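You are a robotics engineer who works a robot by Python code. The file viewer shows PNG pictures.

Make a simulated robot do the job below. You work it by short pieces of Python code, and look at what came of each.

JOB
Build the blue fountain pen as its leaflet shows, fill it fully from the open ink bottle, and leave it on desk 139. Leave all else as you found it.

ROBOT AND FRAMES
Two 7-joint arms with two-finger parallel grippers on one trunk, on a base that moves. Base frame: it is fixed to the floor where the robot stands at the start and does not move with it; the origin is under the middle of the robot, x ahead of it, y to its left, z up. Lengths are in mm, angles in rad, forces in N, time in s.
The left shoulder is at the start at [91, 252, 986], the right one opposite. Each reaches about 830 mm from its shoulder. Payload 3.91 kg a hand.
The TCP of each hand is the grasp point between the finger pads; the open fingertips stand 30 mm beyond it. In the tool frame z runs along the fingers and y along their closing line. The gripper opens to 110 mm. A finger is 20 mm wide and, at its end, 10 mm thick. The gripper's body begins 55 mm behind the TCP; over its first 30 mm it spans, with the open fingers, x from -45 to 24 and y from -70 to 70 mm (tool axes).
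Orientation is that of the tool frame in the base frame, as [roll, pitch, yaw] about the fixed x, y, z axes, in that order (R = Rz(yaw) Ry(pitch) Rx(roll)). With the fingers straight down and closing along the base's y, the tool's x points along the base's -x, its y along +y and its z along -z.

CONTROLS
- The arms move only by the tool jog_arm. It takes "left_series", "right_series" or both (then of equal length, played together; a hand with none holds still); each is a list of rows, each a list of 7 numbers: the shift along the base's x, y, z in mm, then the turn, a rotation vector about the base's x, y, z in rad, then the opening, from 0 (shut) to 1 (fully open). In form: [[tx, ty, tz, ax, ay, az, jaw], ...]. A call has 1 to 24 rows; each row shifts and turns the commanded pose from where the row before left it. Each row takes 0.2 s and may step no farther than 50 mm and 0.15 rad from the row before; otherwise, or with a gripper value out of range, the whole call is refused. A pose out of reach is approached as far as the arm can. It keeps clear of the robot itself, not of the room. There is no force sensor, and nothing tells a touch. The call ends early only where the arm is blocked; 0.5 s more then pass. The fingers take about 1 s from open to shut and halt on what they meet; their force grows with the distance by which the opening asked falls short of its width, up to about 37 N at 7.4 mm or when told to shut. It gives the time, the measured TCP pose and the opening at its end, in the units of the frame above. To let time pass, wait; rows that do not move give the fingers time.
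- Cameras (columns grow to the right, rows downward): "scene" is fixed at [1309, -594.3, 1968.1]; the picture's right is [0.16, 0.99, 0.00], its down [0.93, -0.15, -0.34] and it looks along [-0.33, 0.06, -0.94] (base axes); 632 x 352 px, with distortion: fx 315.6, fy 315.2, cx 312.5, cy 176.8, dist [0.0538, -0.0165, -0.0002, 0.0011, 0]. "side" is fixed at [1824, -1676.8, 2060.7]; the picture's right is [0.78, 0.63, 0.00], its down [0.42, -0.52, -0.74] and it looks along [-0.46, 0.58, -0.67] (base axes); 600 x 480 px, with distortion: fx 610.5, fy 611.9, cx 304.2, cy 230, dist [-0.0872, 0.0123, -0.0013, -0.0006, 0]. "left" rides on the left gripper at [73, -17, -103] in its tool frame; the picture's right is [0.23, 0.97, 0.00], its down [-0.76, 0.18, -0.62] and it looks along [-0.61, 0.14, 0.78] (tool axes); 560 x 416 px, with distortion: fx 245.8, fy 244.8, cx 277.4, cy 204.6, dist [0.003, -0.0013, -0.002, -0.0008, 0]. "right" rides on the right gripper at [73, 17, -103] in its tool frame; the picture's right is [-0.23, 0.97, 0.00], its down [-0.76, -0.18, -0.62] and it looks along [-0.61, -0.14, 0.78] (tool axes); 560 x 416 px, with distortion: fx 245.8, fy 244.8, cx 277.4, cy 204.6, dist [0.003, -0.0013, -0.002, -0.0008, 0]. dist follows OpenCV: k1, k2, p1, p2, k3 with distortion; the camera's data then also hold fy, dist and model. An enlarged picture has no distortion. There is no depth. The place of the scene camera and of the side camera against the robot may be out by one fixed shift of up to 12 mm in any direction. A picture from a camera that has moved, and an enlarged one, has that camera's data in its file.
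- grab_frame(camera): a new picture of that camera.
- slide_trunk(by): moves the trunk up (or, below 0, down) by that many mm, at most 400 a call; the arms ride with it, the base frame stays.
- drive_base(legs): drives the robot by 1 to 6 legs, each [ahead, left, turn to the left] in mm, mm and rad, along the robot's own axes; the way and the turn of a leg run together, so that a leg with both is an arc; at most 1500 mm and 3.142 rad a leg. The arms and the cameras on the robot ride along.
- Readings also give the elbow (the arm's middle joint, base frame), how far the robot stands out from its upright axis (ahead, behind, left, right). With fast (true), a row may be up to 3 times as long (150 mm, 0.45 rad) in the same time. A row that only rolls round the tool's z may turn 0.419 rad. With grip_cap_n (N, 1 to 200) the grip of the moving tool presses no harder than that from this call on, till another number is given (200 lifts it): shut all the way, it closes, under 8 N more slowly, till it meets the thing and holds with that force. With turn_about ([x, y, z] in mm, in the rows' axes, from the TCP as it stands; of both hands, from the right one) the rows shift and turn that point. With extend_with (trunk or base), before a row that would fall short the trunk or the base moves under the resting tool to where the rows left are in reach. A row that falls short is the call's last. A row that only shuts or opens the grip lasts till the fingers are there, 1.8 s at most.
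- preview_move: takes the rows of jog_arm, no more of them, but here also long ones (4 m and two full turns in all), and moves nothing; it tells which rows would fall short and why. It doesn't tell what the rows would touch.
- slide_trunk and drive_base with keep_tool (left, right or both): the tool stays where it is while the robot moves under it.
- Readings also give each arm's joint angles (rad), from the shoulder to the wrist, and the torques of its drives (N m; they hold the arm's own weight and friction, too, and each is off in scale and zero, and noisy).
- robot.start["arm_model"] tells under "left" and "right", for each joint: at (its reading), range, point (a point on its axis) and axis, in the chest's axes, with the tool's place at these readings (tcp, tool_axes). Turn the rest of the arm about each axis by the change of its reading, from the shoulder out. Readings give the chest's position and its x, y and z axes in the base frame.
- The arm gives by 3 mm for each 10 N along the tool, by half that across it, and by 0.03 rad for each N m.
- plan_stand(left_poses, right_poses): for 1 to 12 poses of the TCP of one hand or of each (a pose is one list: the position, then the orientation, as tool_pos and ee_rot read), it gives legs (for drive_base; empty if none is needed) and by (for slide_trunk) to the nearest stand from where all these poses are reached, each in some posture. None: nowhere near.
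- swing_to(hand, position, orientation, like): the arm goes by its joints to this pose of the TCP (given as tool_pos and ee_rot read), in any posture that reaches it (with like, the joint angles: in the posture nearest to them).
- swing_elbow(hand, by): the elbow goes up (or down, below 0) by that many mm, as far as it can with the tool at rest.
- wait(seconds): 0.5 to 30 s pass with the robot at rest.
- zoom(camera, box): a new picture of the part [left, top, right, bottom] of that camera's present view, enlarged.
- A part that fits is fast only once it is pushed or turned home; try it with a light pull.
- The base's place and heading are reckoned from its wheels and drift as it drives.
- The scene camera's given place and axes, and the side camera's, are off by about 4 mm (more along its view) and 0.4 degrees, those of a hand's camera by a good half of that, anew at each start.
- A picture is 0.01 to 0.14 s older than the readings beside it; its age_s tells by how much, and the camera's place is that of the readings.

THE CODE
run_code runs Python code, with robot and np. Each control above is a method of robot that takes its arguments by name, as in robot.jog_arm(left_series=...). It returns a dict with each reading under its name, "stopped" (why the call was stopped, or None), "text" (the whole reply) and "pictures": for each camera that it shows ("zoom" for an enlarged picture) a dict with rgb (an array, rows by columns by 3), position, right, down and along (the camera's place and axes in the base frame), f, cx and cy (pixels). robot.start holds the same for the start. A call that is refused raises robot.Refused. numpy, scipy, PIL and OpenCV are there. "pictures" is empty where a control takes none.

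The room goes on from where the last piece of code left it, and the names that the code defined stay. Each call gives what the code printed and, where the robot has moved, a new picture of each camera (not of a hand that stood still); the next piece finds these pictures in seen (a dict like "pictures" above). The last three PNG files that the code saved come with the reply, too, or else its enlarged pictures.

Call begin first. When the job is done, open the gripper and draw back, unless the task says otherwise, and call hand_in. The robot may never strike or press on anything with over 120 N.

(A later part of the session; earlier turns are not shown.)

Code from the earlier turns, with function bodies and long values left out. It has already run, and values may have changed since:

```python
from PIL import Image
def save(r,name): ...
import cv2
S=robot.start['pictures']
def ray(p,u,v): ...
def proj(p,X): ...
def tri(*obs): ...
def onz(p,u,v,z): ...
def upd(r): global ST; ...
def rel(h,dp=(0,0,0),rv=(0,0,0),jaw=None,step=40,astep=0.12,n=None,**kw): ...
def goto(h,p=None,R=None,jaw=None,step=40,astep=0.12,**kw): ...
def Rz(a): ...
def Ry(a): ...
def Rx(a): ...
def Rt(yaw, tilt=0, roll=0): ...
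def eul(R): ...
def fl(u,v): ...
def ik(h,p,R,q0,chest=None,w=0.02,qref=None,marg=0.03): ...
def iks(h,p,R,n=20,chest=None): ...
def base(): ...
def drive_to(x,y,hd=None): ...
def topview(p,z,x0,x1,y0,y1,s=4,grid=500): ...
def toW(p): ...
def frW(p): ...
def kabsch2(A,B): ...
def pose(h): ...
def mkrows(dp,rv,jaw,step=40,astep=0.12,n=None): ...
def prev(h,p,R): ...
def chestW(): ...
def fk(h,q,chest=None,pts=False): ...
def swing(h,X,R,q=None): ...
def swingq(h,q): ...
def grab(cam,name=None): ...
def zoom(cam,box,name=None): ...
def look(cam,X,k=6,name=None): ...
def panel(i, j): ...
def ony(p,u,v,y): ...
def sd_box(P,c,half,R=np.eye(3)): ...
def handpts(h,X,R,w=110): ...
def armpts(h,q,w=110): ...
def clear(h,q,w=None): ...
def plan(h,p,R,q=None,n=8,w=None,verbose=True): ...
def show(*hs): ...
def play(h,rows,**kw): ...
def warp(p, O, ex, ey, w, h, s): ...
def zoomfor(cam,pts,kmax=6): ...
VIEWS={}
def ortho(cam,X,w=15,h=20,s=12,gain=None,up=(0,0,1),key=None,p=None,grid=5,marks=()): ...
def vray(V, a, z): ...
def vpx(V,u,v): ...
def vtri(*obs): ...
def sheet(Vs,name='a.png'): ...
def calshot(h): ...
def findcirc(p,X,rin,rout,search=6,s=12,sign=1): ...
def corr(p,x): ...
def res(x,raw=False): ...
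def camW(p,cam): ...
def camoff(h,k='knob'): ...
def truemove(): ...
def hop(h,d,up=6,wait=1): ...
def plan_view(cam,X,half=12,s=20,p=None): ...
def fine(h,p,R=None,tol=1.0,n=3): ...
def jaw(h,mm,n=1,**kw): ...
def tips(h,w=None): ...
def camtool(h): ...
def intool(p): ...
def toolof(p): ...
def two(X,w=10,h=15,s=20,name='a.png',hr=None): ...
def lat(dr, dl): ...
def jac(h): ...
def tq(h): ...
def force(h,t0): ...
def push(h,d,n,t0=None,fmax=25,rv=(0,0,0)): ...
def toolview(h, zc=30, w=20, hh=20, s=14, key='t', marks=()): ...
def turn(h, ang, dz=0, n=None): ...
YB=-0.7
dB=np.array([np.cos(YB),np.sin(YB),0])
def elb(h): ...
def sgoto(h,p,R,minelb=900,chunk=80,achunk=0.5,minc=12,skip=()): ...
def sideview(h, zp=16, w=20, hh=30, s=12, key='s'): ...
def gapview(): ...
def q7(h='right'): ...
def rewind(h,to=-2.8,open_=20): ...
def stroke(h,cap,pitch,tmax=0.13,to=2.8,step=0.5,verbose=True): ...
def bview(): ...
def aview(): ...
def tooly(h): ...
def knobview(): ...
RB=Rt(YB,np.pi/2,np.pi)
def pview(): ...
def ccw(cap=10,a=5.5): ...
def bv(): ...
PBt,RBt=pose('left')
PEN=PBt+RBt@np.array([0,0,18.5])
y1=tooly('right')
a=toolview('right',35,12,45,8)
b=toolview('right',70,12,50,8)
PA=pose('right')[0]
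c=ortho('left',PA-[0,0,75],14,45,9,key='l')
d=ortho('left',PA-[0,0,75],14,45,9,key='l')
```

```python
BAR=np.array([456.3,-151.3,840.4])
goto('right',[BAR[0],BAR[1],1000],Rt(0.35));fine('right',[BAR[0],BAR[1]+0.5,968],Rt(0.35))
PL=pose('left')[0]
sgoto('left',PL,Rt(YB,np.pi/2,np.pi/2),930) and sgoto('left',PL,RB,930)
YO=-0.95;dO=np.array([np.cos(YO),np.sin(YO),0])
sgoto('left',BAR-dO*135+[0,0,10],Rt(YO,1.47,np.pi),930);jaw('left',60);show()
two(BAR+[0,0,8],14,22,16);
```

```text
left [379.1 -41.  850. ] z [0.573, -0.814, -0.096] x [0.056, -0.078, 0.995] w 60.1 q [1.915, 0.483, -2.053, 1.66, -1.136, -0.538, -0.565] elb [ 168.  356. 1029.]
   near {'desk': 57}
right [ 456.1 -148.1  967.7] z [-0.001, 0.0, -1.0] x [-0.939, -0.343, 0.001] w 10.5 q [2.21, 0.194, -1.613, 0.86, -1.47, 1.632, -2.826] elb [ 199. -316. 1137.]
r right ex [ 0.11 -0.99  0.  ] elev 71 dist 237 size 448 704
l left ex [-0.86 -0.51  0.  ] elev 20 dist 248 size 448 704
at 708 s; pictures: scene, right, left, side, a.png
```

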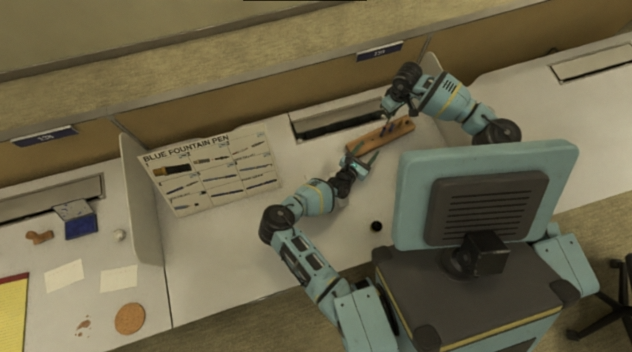

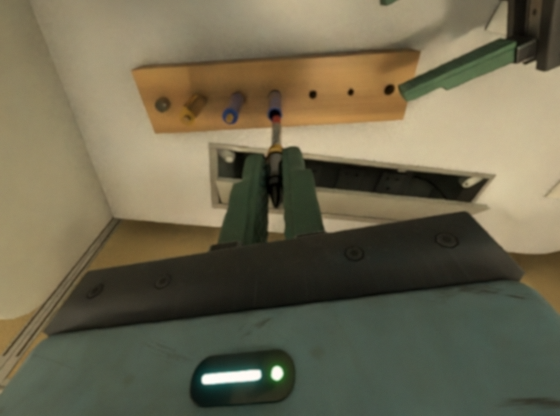

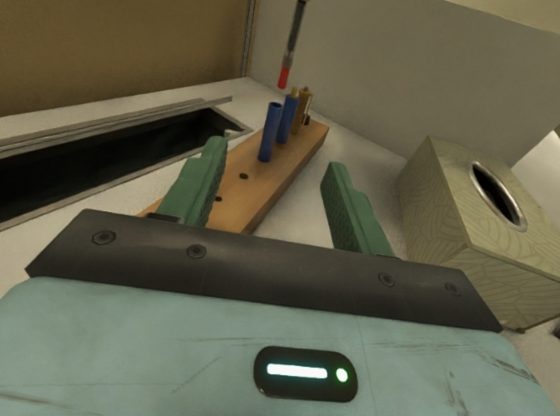

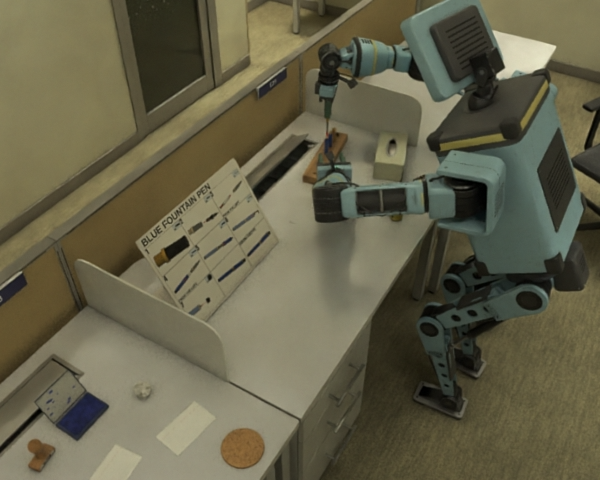

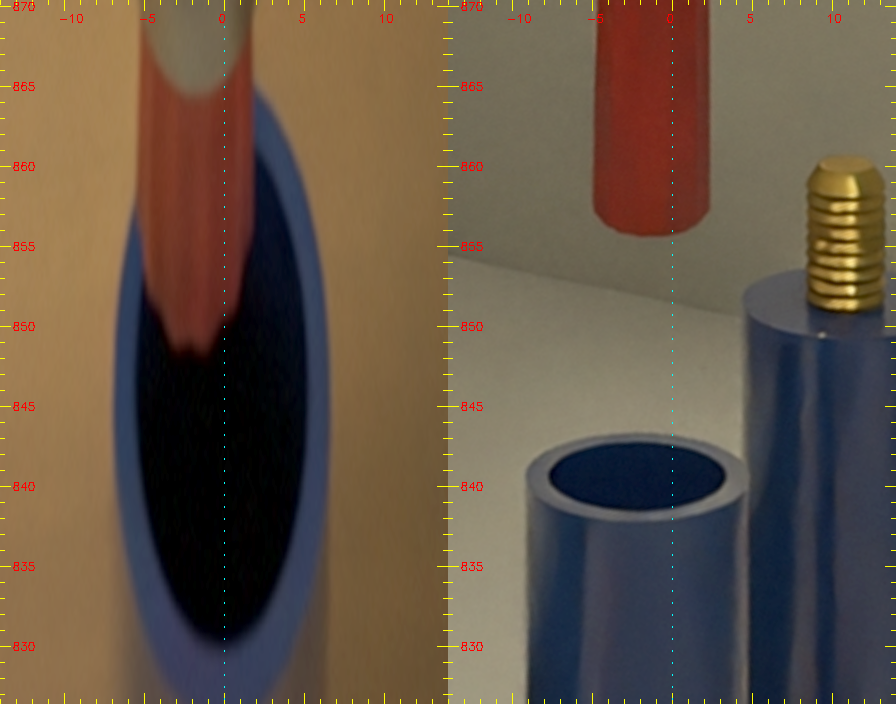

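```python
d=lat(1.65,-0.9);print(d)
rel('right',d+[0,0,-12],n=4)
a,b=two(BAR+[0,0,5],10,16,16)
rel('right',[0,0,-3],n=1);T0=tq('right')
push('right',[0,0,-5],12,T0,fmax=3)
c,d=two(BAR+[0,0,5],10,16,16);sheet([a,b,c,d]);show('right')
```

```text
[ 1.91 -1.45  0.  ]
r right ex [ 0.13 -0.99  0.  ] elev 71 dist 229 size 320 512
l left ex [-0.86 -0.51  0.  ] elev 21 dist 249 size 320 512
1 cmd [ 0  0 -5] got [-0.4  0.3 -4.3] z 947.9 F [-0.5 -0.2  1. ] w 10.5 t7 -0.09
2 cmd [  0   0 -10] got [ 0.3  1.4 -6.5] z 945.7 F [0.2 0.2 0.3] w 10.5 t7 -0.02
3 cmd [  0   0 -15] got [  1.   -0.3 -13.4] z 938.8 F [-0.3 -0.3  0.9] w 10.5 t7 -0.01
4 cmd [  0   0 -20] got [  0.1   0.6 -18.2] z 934.0 F [-0.   0.2  0.8] w 10.5 t7 -0.05
5 cmd [  0   0 -25] got [  0.3   0.4 -22.7] z 929.5 F [-0.1 -0.4  1.7] w 10.5 t7 -0.04
6 cmd [  0   0 -30] got [  0.9   0.2 -29.3] z 922.9 F [0.  0.1 1.5] w 10.5 t7 -0.05
7 cmd [  0   0 -35] got [  0.5  -0.9 -31.6] z 920.6 F [-0.3 -0.5  0.6] w 10.5 t7 -0.13
8 cmd [  0   0 -40] got [  0.7   1.1 -37.9] z 914.3 F [ 0.1 -0.5  0.6] w 10.5 t7 -0.02
9 cmd [  0   0 -45] got [ -0.5   0.2 -43.4] z 908.8 F [ 0.3 -0.4  0.9] w 10.5 t7 -0.14
10 cmd [  0   0 -50] got [  0.   -1.2 -48.1] z 904.1 F [ 0.2 -0.5  1.2] w 10.5 t7 0.03
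11 cmd [  0   0 -55] got [  0.6  -0.1 -54.3] z 897.9 F [-0.1 -0.4  0.3] w 10.5 t7 -0.03
12 cmd [  0   0 -60] got [  0.2  -1.1 -58.6] z 893.6 F [-0.1 -0.5 -0.2] w 10.5 t7 0.01
r right ex [ 0.14 -0.99  0.  ] elev 64 dist 170 size 320 512
l left ex [-0.86 -0.51  0.  ] elev 21 dist 249 size 320 512
right [ 457.8 -151.6  893.6] z [-0.003, -0.0, -1.0] x [-0.939, -0.343, 0.003] w 10.5 q [2.096, 0.204, -1.644, 0.88, -1.52, 1.52, -2.82] elb [ 200. -318. 1097.]
   near {'parts': 10}
at 716 s; pictures: scene, right, side, a.png
```

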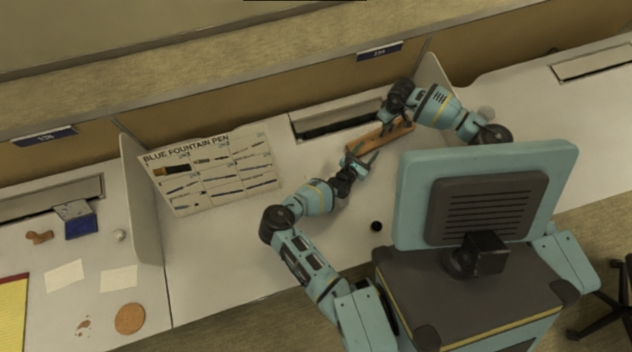

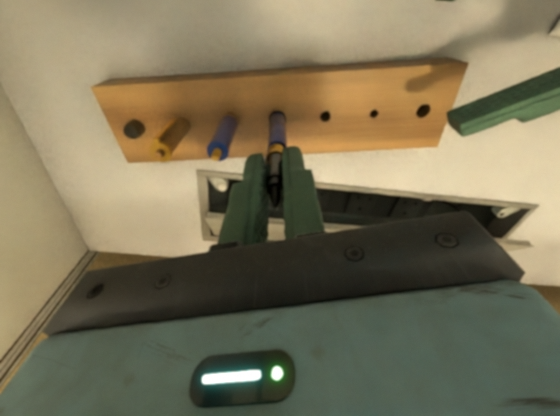

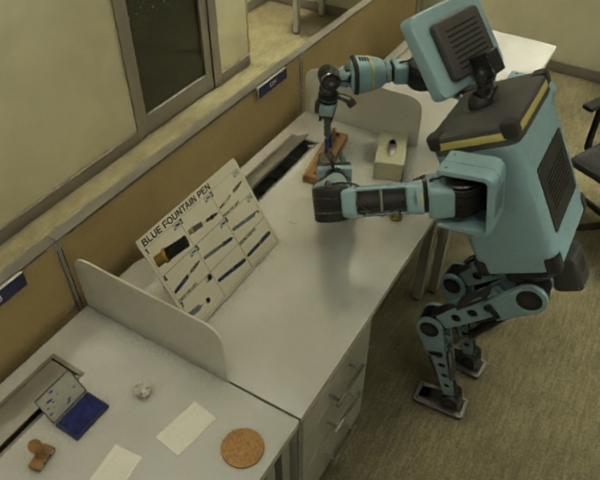

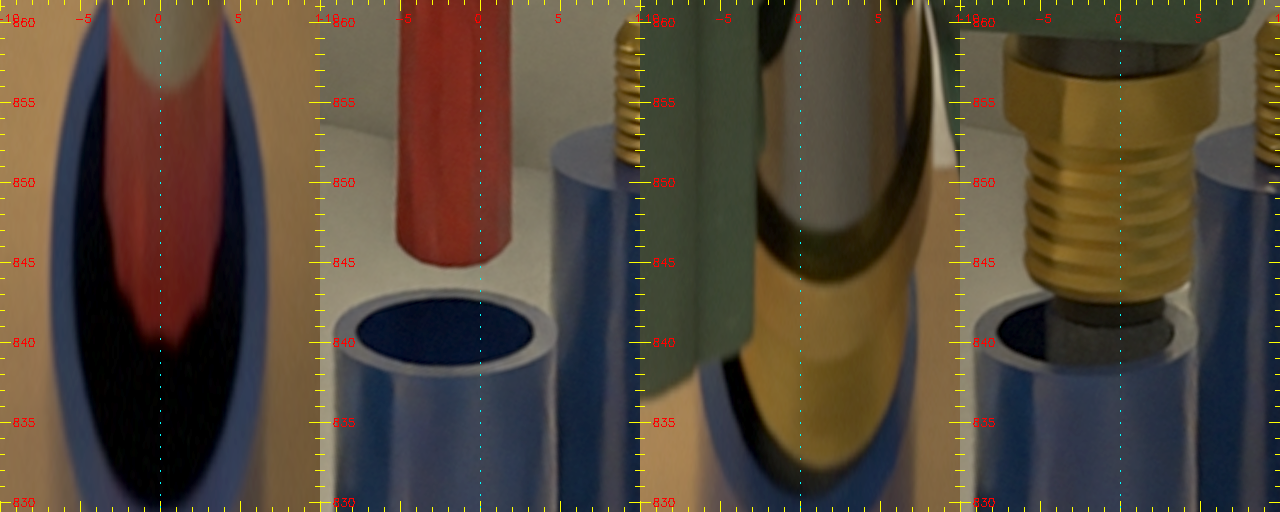

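```python
d=lat(-1.0,-1.5);print(d)
rel('right',d+[0,0,-2],n=3)
two(BAR+[0,0,5],10,14,20);
```

```text
[1.06 1.16 0.  ]
r right ex [ 0.13 -0.99  0.  ] elev 64 dist 168 size 400 560
l left ex [-0.86 -0.51  0.  ] elev 21 dist 249 size 400 560
at 717 s; pictures: scene, side, a.png
```

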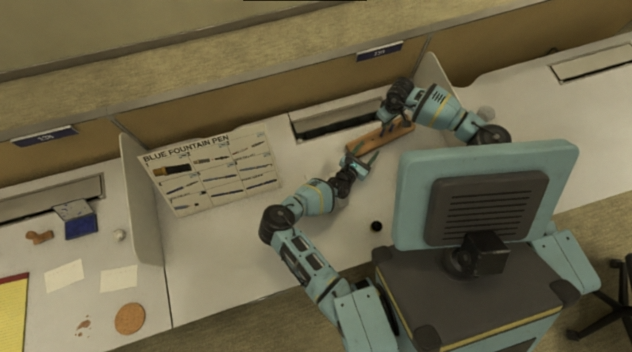

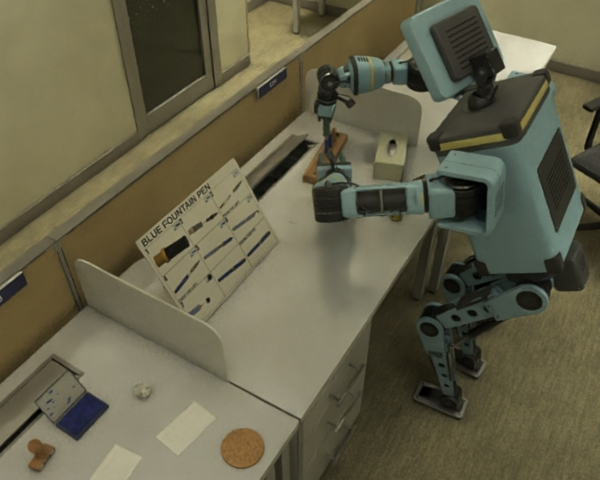

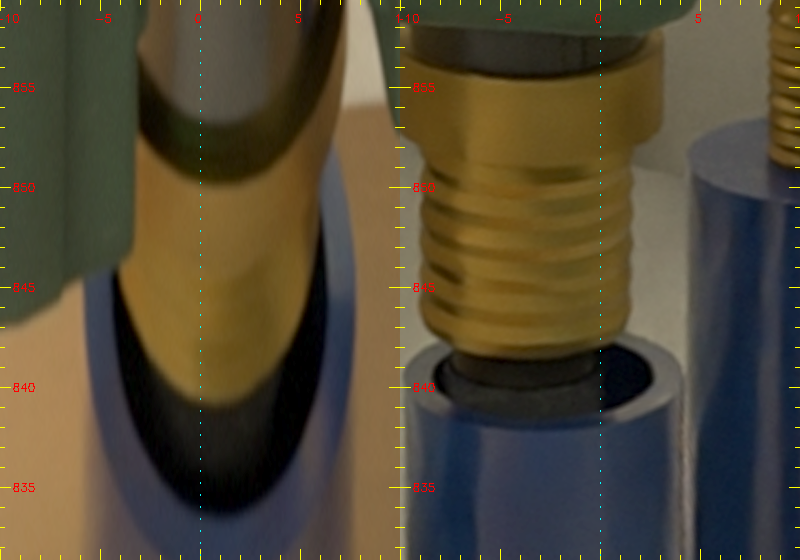

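```python
d=lat(0.25,0.9)*0.6;print(d)
rel('right',d+[0,0,-1],n=2)
push('right',[0,0,-1.0],12,T0,fmax=5)
two(BAR+[0,0,5],10,14,20);
```

```text
[-0.5  -0.22  0.  ]
1 cmd [ 0.  0. -1.] got [-1.5  0.2  0.6] z 890.1 F [-0.3 -0.3  0.7] w 10.5 t7 -0.04
2 cmd [ 0.  0. -2.] got [-1.5  0.3  0.6] z 890.1 F [ 0.6 -0.6 -0.1] w 10.5 t7 -0.04
3 cmd [ 0.  0. -3.] got [-1.9  1.2 -1.4] z 888.1 F [-0.1 -0.2  1.8] w 10.5 t7 0.0
4 cmd [ 0.  0. -4.] got [-3.   1.2 -2.3] z 887.2 F [0.2 0.1 1. ] w 10.5 t7 -0.03
5 cmd [ 0.  0. -5.] got [-1.3  1.3 -3.2] z 886.3 F [-0.4 -0.6  0.3] w 10.5 t7 -0.06
6 cmd [ 0.  0. -6.] got [-2.2  0.5 -4.1] z 885.4 F [-0.1 -0.9  0.7] w 10.5 t7 -0.06
7 cmd [ 0.  0. -7.] got [-2.1  0.5 -4.5] z 885.0 F [ 0.1 -0.9  1.9] w 10.5 t7 -0.13
8 cmd [ 0.  0. -8.] got [-2.1  0.5 -4.5] z 885.0 F [-0.3 -0.3  3.6] w 10.5 t7 -0.05
9 cmd [ 0.  0. -9.] got [-2.2  0.5 -4.6] z 884.9 F [-0.8 -0.7  7.8] w 10.5 t7 -0.16
r right ex [ 0.12 -0.99  0.  ] elev 63 dist 161 size 400 560
l left ex [-0.86 -0.51  0.  ] elev 21 dist 249 size 400 560
at 722 s; pictures: scene, right, side, a.png
```

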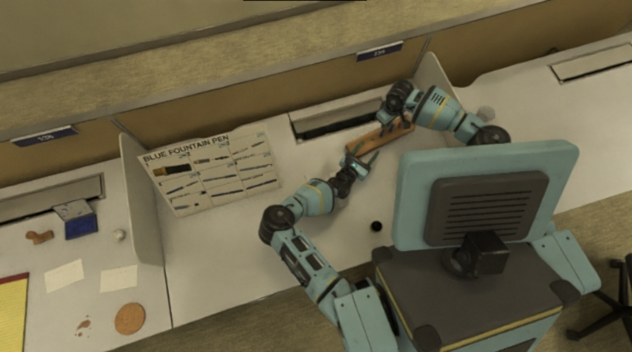

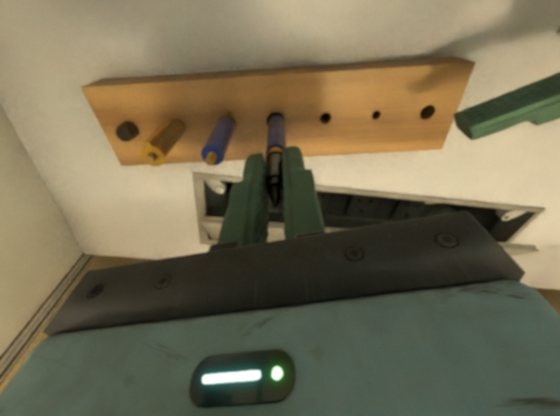

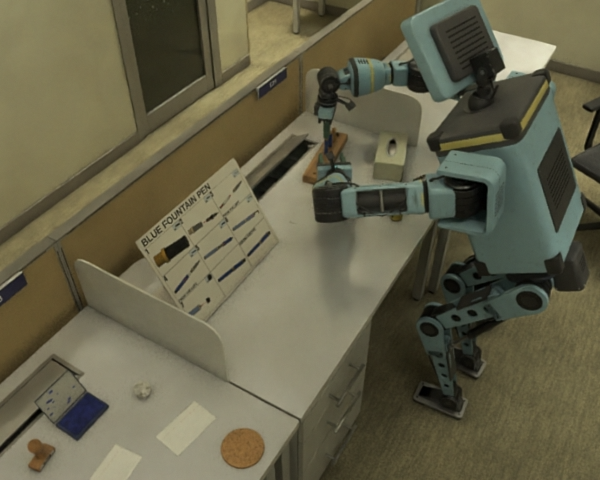

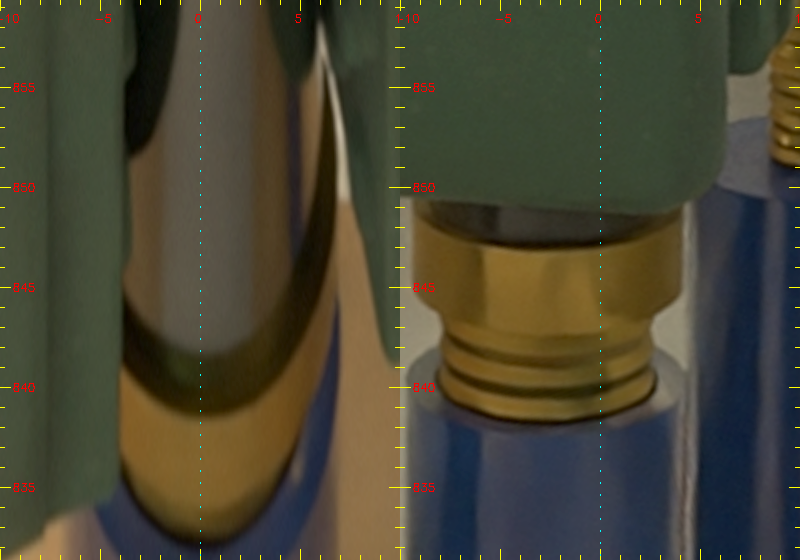

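```python
rel('right',[0,0,0.8],n=1)
def gv(): return ortho('left',BAR+[0,0,3],11,10,16)['im']
vs=[gv()]
for i in range(4):
    turn('right',1.4,-0.3);print(pose('right')[0],force('right',T0),tq('right')[6],q7())
    vs.append(gv())
sheet(vs)
```

```text
left ex [-0.86 -0.51  0.  ] elev 21 dist 250 size 352 320
[ 458.91 -149.76  884.1 ] [ 0.15 -0.16  3.52] 0.01 -1.426
 left ex [-0.86 -0.51  0.  ] elev 21 dist 250 size 352 320
[ 458.73 -149.35  883.8 ] [ 0.16 -0.26  3.13] -0.12 -0.024
 left ex [-0.86 -0.51  0.  ] elev 21 dist 250 size 352 320
[ 459.04 -149.17  883.5 ] [ 0.03 -0.66  2.72] -0.02 1.375
 left ex [-0.86 -0.51  0.  ] elev 21 dist 250 size 352 320
[ 458.83 -149.46  883.3 ] [-0.65 -1.11  0.99] -0.11 2.772
 left ex [-0.86 -0.51  0.  ] elev 21 dist 249 size 352 320
at 731 s; pictures: scene, right, side, a.png
```

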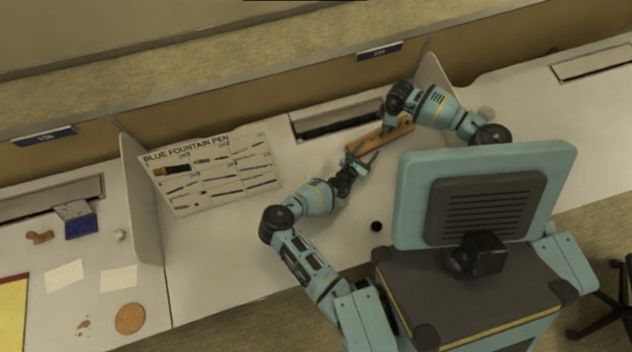

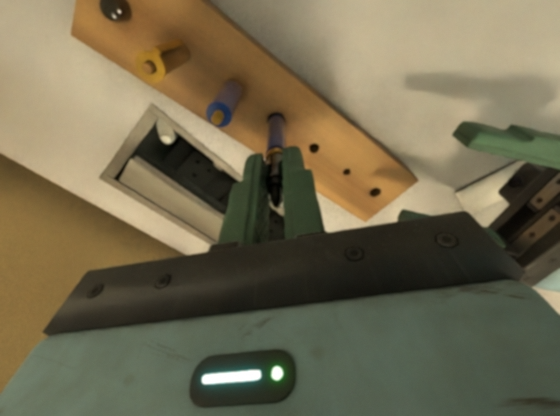

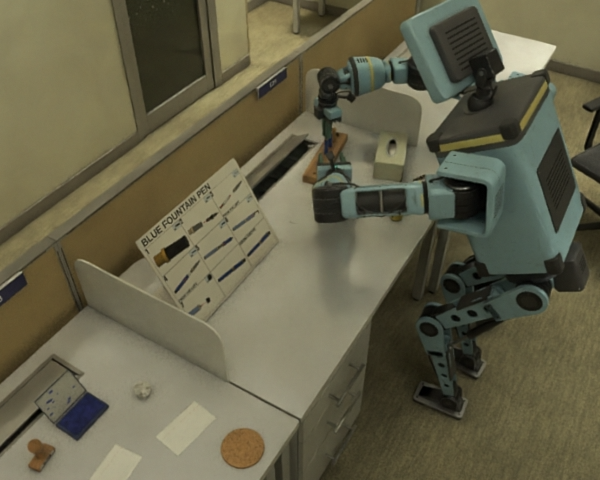

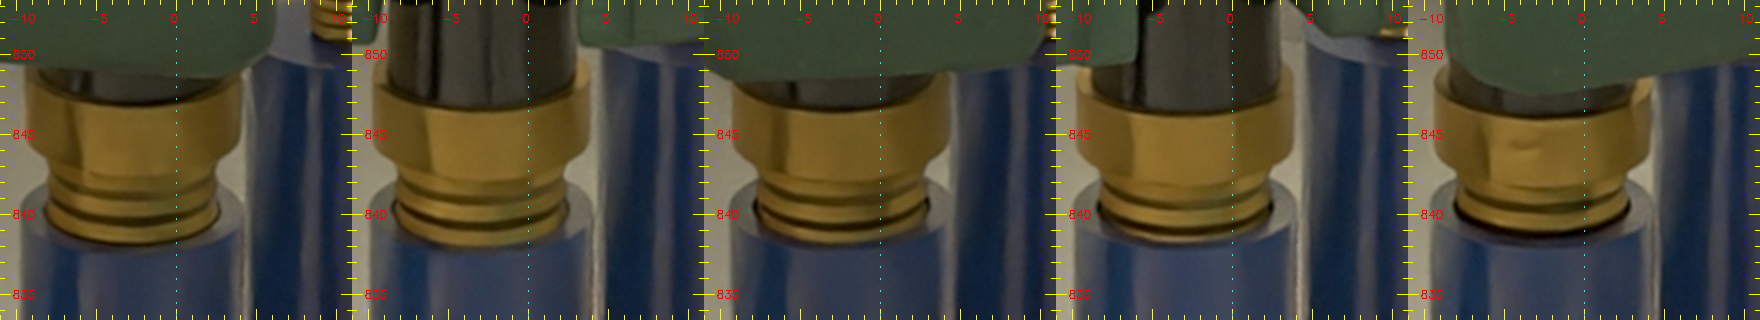

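```python
BAR=np.array([458.7,-149.8,840.2])
Y2=-0.8;R2=Rt(Y2,np.pi/2-0.08,np.pi);z2=R2[:,2]
G=np.array([BAR[0],BAR[1],826.])
jaw('left',30)
q=plan('left',G-z2*70,R2,w=30);q=plan('left',G-z2*18,R2,q=q,w=30)
goto('left',G-z2*75+[0,0,8],R2);fine('left',G-z2*60,R2)
print(fine('left',G-z2*18,R2));show()
sheet([sideview('left',18,22,35,11),plan_view('right',G+[0,0,10],30,12)])
```

```text
left plan q [1.87, 0.26, -2.04, 1.47, -0.83, -0.67, -0.76] err 0 elb [ 186.  282. 1009.] {'desk': 36, 'tissue': 43, 'rack': 15, 'parts': 36}
left plan q [1.84, 0.11, -2.01, 1.22, -0.9, -0.57, -0.66] err 0 elb [188. 234. 997.] {'desk': 32, 'tissue': 44, 'rack': 10, 'parts': 0}
[ 0.58 -0.35 -0.54]
left [ 446.8 -137.3  826.9] z [0.698, -0.711, -0.08] x [0.056, -0.056, 0.997] w 30.4 q [1.813, 0.108, -1.993, 1.196, -0.918, -0.565, -0.649] elb [189. 232. 996.]
   near {'desk': 31, 'tissue': 58, 'rack': 9, 'parts': 0}
right [ 459.2 -148.8  882.7] z [-0.002, -0.001, -1.0] x [-0.511, -0.86, 0.002] w 10.5 q [2.124, 0.185, -1.761, 0.857, -1.424, 1.454, 2.766] elb [ 199. -313. 1106.]
   near {'parts': 0}
sideview right dir in W [-0.72 -0.7  -0.  ]
at 735 s; pictures: scene, left, side, a.png
```

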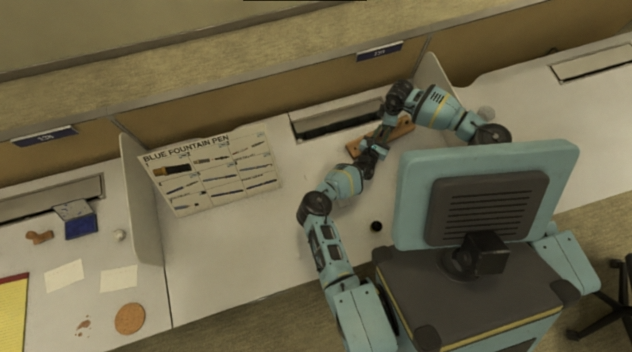

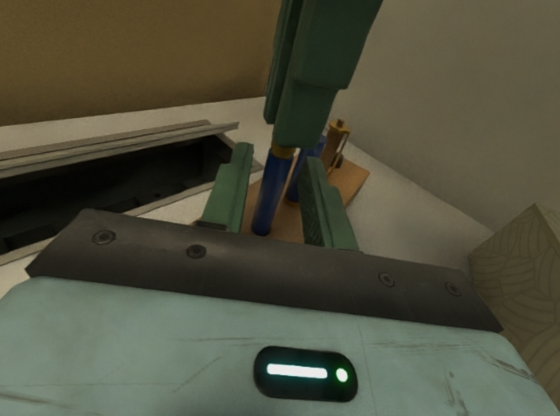

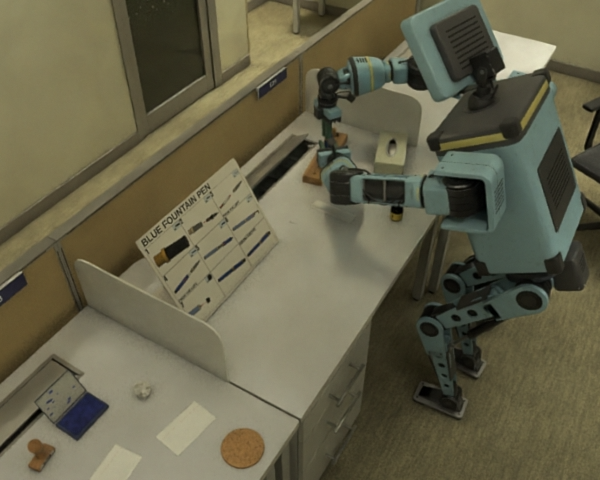

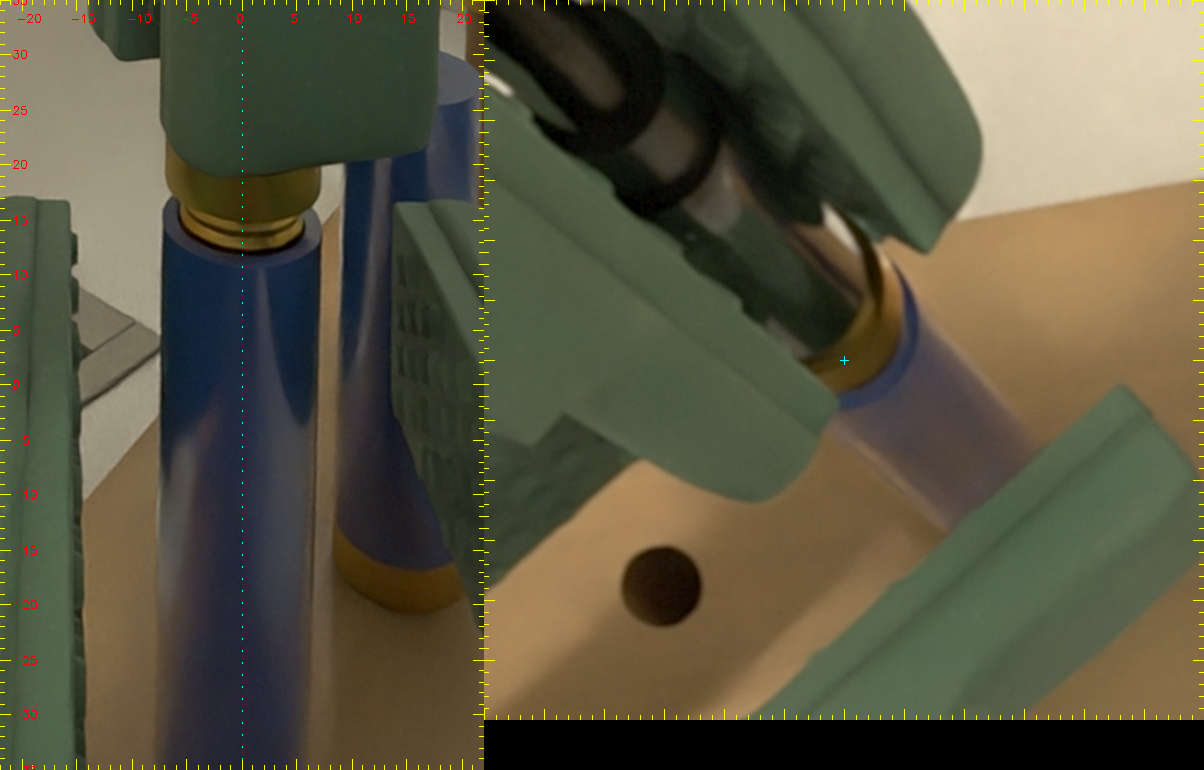

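```python
rel('left',-0.7*VIEWS['s']['ex'])
jaw('left',19);print(jaw('left',0,grip_cap_n=30),force('right',T0))
def gv():
    p0=grab('left');X,R=toolof(p0)
    p=intool(zoomfor('left',[X+R@np.array([16+b*12,a*10,18]) for a in(-1,1) for b in(-1,1)]))
    im=warp(p,[16,0,18],np.array([0,1,0.]),np.array([1,0,0.]),10,12,16)
    return (255*(im/255.)**0.7).astype('u1')
rewind('right',-2.2,22);vs=[gv()];turn('right',-2.8-q7())
for k in range(2):
    jaw('right',16);stroke('right',22,1.5,tmax=0.09,step=0.7)
    rewind('right',-1.7,22);vs.append(gv());turn('right',-2.8-q7())
sheet(vs)
```

```text
12.7 [-0.3   0.5   0.56]
w 10.8 t7 [np.float64(0.01), np.float64(-0.07), np.float64(-0.05), np.float64(-0.04), np.float64(-0.1), np.float64(-0.01), np.float64(-0.05), np.float64(-0.07)] q7 2.8 F [ 2.05  1.44 -0.36] [ 458.54 -149.24  880.5 ]
w 10.7 t7 [np.float64(0.02), np.float64(0.01), np.float64(-0.01), np.float64(-0.07), np.float64(-0.05), np.float64(-0.02), np.float64(-0.07), np.float64(-0.04)] q7 2.8 F [-0.32  1.33 -1.  ] [ 459.25 -148.98  881.5 ]
at 792 s; pictures: scene, right, left, side, a.png
```

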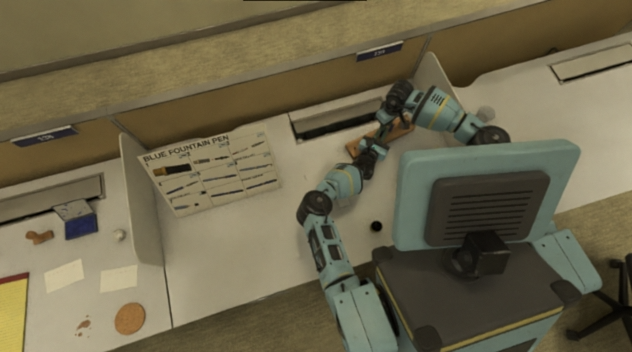

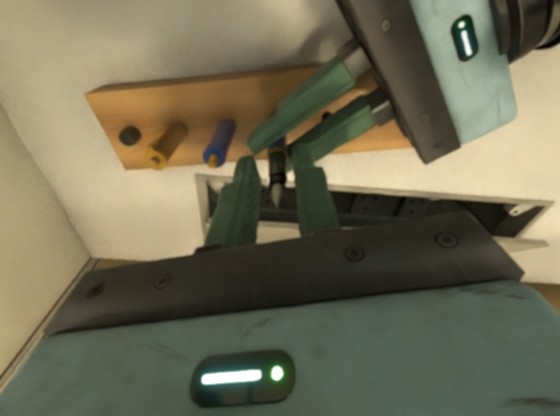

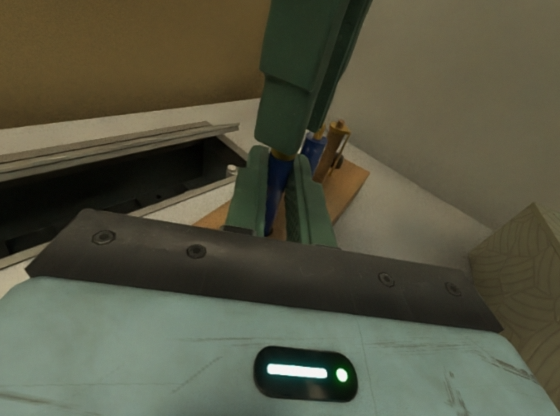

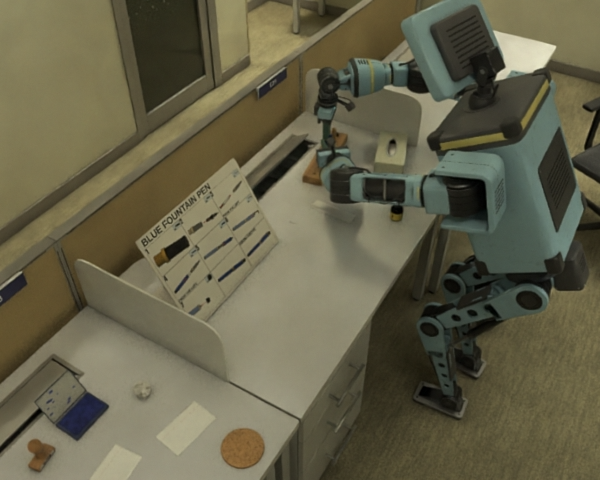

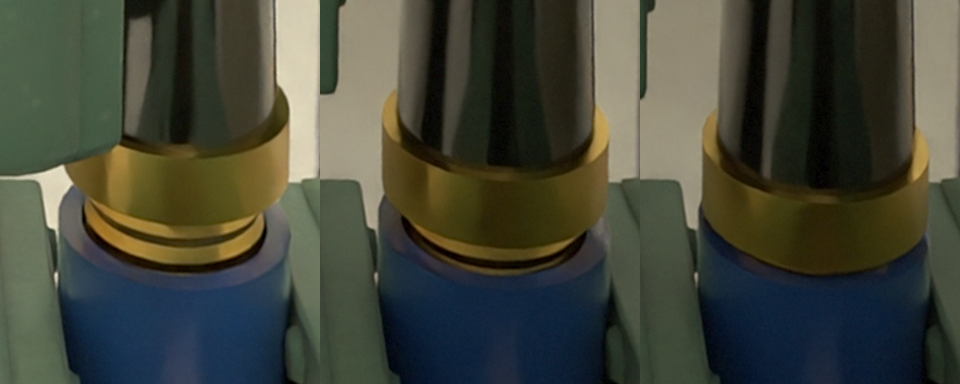

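```python
jaw('right',16);jaw('right',0,grip_cap_n=25);vs=[aview()]
log=[]
for i in range(22):
    turn('right',0.25,-0.25/6.283*1.5 if len([t for t in log[-2:] if t>0.03])<2 else 0);log.append(float(tq('right')[6]))
    if len(log)>3 and np.mean(log[-3:])>0.06: break
print(log,q7());vs.append(aview())
turn('right',-0.02)
rewind('right',-1.7,22);vs.append(gv());sheet(vs)
```

```text
[-0.01, -0.02, -0.02, -0.04, -0.03, -0.01, 0.01, -0.02, -0.02, -0.04, 0.07, 0.0, 0.13] 0.449
at 808 s; pictures: scene, right, side, a.png
```

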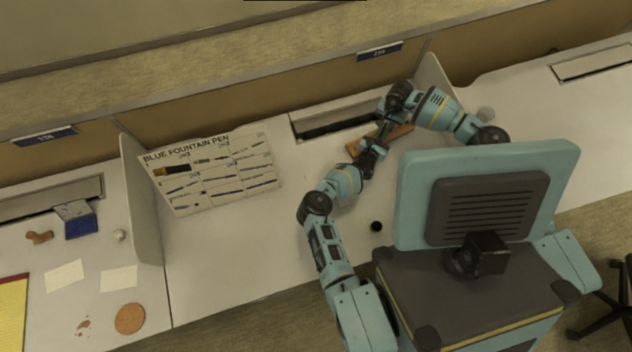

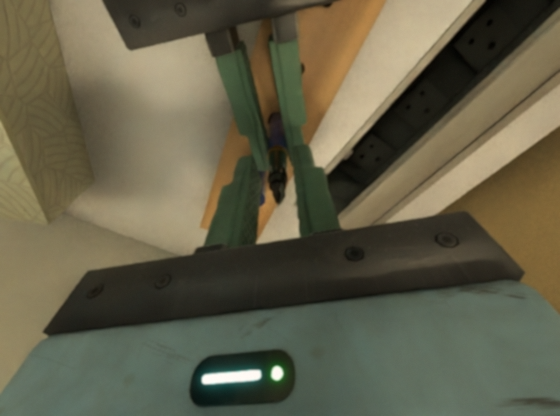

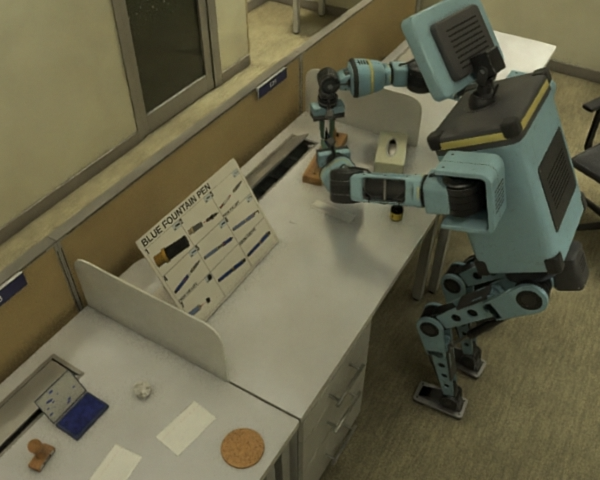

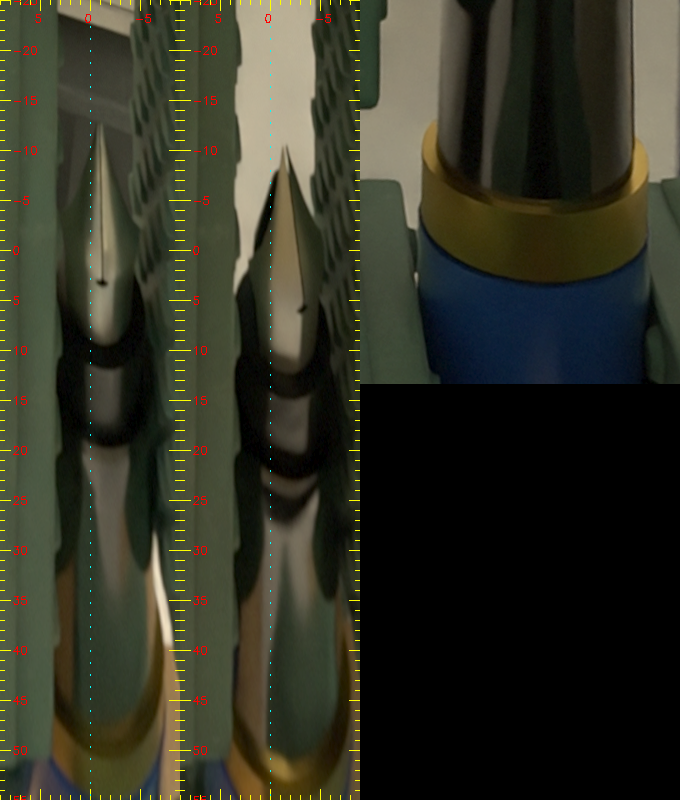

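```python
jaw('right',28);rel('right',[0,0,75],step=15)
jaw('left',30);rel('left',-z2*70+[0,0,5],step=15)
sgoto('left',BAR-dO*140+[0,0,25],Rt(YO,1.47,np.pi),930);jaw('left',60)
CAP=BAR+[7.3,-41.9,0]
fine('right',[CAP[0],CAP[1]+0.0,945],Rt(-1.4))
print(fine('right',[CAP[0],CAP[1],885],Rt(-1.4)))
sheet([toolview('right',45,16,25,12),ortho('left',CAP+[0,0,5],30,30,10,key='l'),ortho('left',BAR+[0,0,25],15,35,10)]);show()
```

```text
[-0.57 -0.08  0.2 ]
l left ex [-0.88 -0.47  0.  ] elev 21 dist 295 size 600 600
 left ex [-0.85 -0.52  0.  ] elev 20 dist 251 size 300 700
left [377.9 -36.1 865. ] z [0.583, -0.806, -0.1] x [0.059, -0.08, 0.995] w 59.8 q [1.95, 0.508, -2.051, 1.71, -1.063, -0.532, -0.623] elb [ 169.  363. 1042.]
right [ 465.4 -191.8  885.2] z [0.001, -0.008, -1.0] x [-0.167, 0.986, -0.008] w 27.7 q [2.087, 0.262, -1.655, 0.86, -1.524, 1.508, -1.143] elb [ 195. -339. 1097.]
   near {'parts': 5}
at 819 s; pictures: scene, right, left, side, a.png
```

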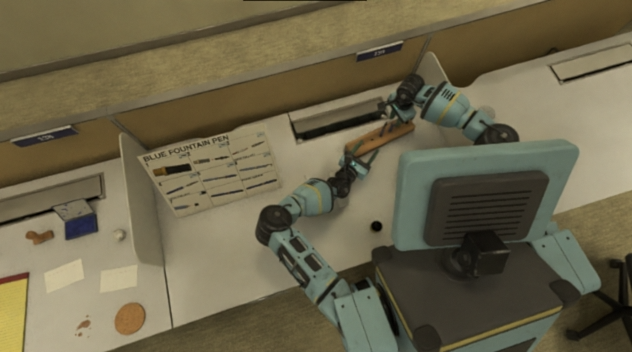

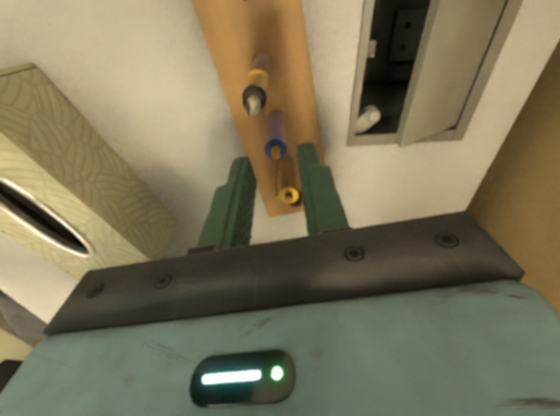

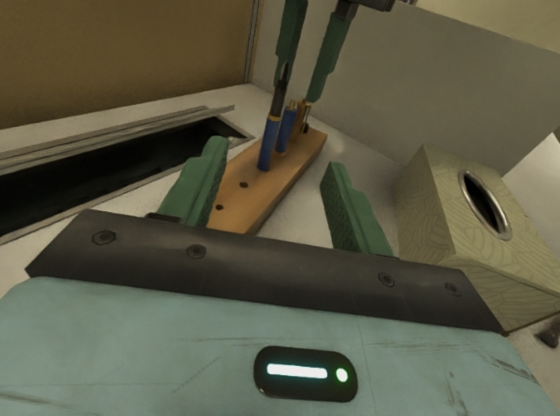

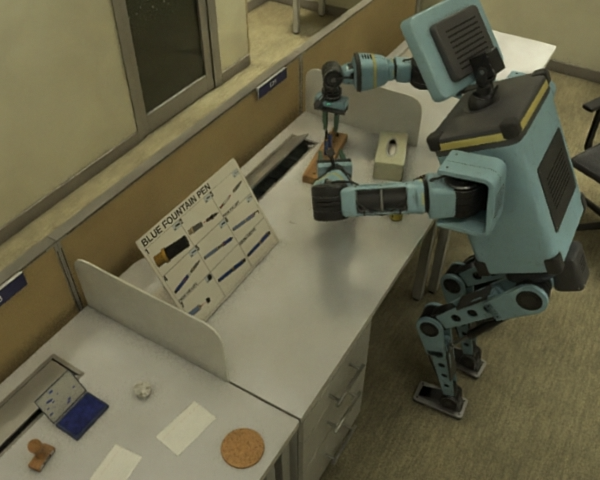

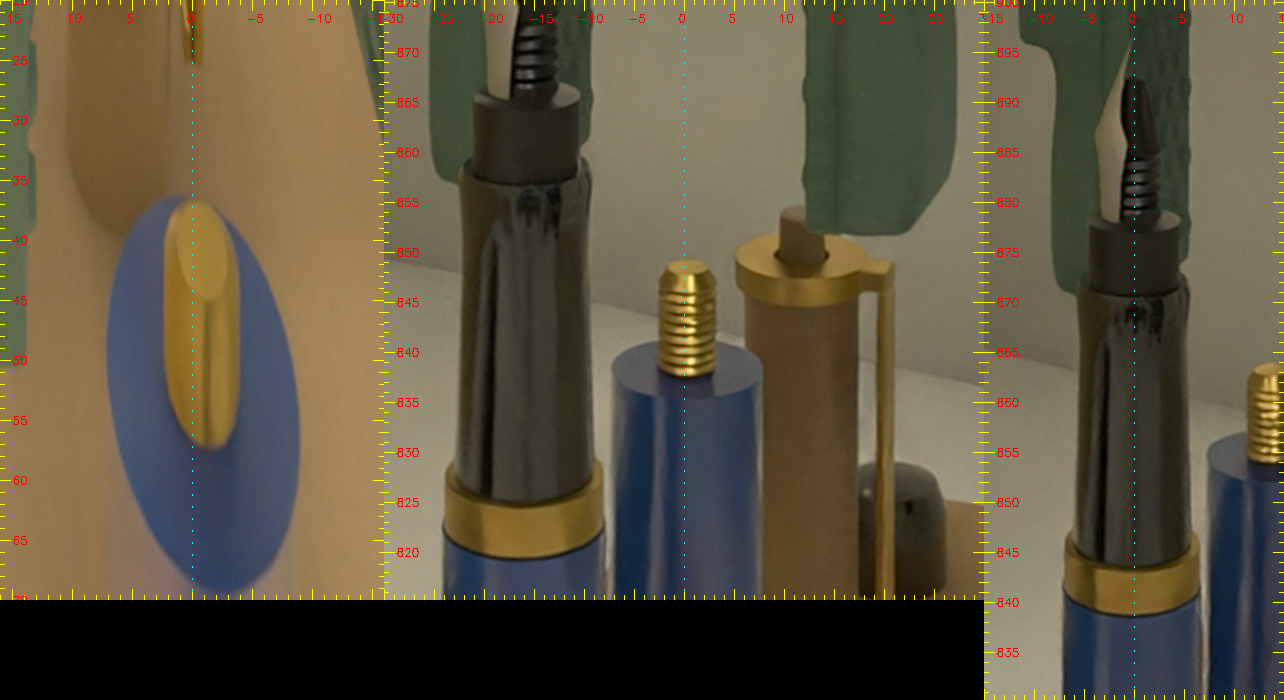

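```python
xa=pose('right')[1][:,0]
rel('right',2.0*xa+[0,0,-33],[0.006,0,0],step=8)
a=toolview('right',20,16,25,12)
jaw('right',21);print(jaw('right',0,grip_cap_n=30));T0=tq('right')
push('right',[0,0,4],4,T0,fmax=6)
b=ortho('left',CAP-[0,0,45],20,30,10,key='l')
sheet([a,b]);show('right')
```

```text
14.4
1 cmd [0 0 4] got [-0.9  1.7  4.5] z 857.0 F [ 0.5  0.2 -0.4] w 14.4 t7 -0.01
2 cmd [0 0 8] got [-2.1  0.8  8.9] z 861.4 F [ 0.6 -0.4  0.5] w 14.4 t7 -0.12
3 cmd [ 0  0 12] got [-0.8  1.6 11.7] z 864.2 F [ 0.6  0.3 -0.7] w 14.4 t7 -0.05
4 cmd [ 0  0 16] got [-1.   1.3 17. ] z 869.5 F [ 0.5  0.1 -0.2] w 14.4 t7 -0.08
l left ex [-0.88 -0.47  0.  ] elev 30 dist 317 size 400 600
right [ 465.4 -189.7  869.5] z [-0.007, 0.002, -1.0] x [-0.169, 0.986, 0.003] w 14.4 q [2.058, 0.258, -1.653, 0.852, -1.529, 1.485, -1.148] elb [ 194. -339. 1081.]
   near {'parts': -7}
at 824 s; pictures: scene, right, side, a.png
```

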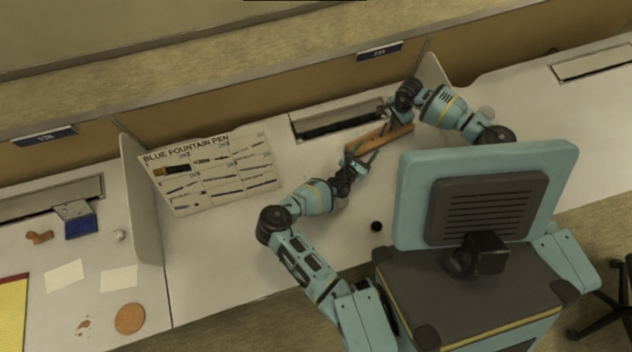

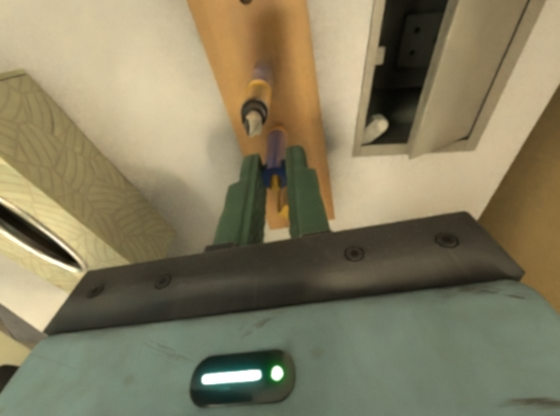

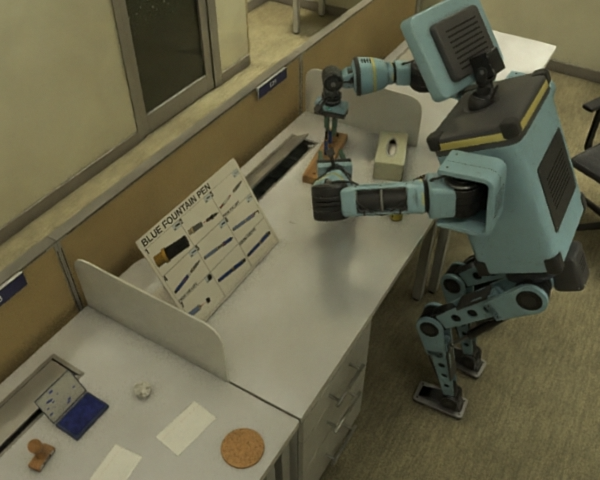

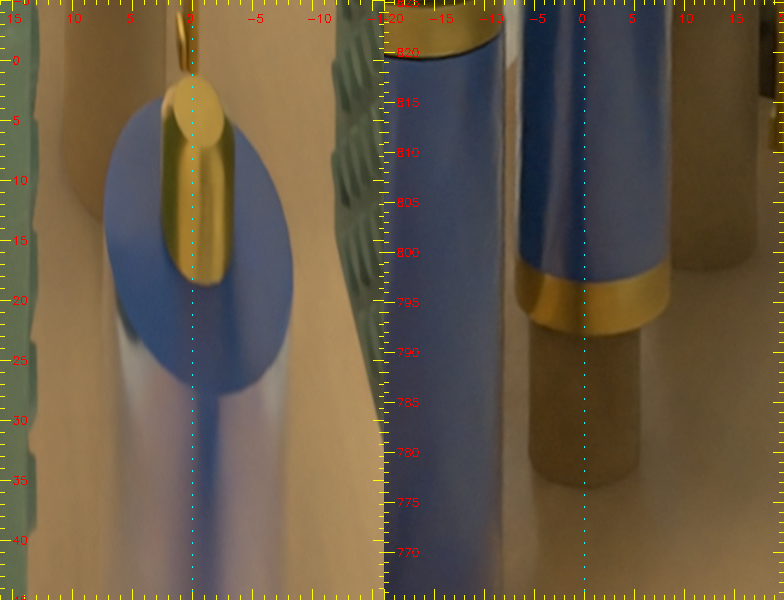

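```python
rel('right',[0,0,45],step=6);rel('right',[0,0,75],step=15)
goto('right',[BAR[0],BAR[1],990],Rt(0.3));print(fine('right',[BAR[0],BAR[1]+0.5,976],Rt(0.3)))
rel('left',[0,0,15])
two(np.array([BAR[0],BAR[1],895]),12,25,14);show('right')
```

```text
[0.88 0.7  1.3 ]
r right ex [ 0.08 -1.    0.  ] elev 68 dist 200 size 336 700
l left ex [-0.85 -0.53  0.  ] elev 16 dist 246 size 336 700
right [ 459.5 -148.6  977.2] z [-0.005, 0.003, -1.0] x [-0.955, -0.296, 0.004] w 14.4 q [2.197, 0.175, -1.553, 0.815, -1.515, 1.67, -2.798] elb [ 196. -309. 1137.]
at 833 s; pictures: scene, right, left, side, a.png
```

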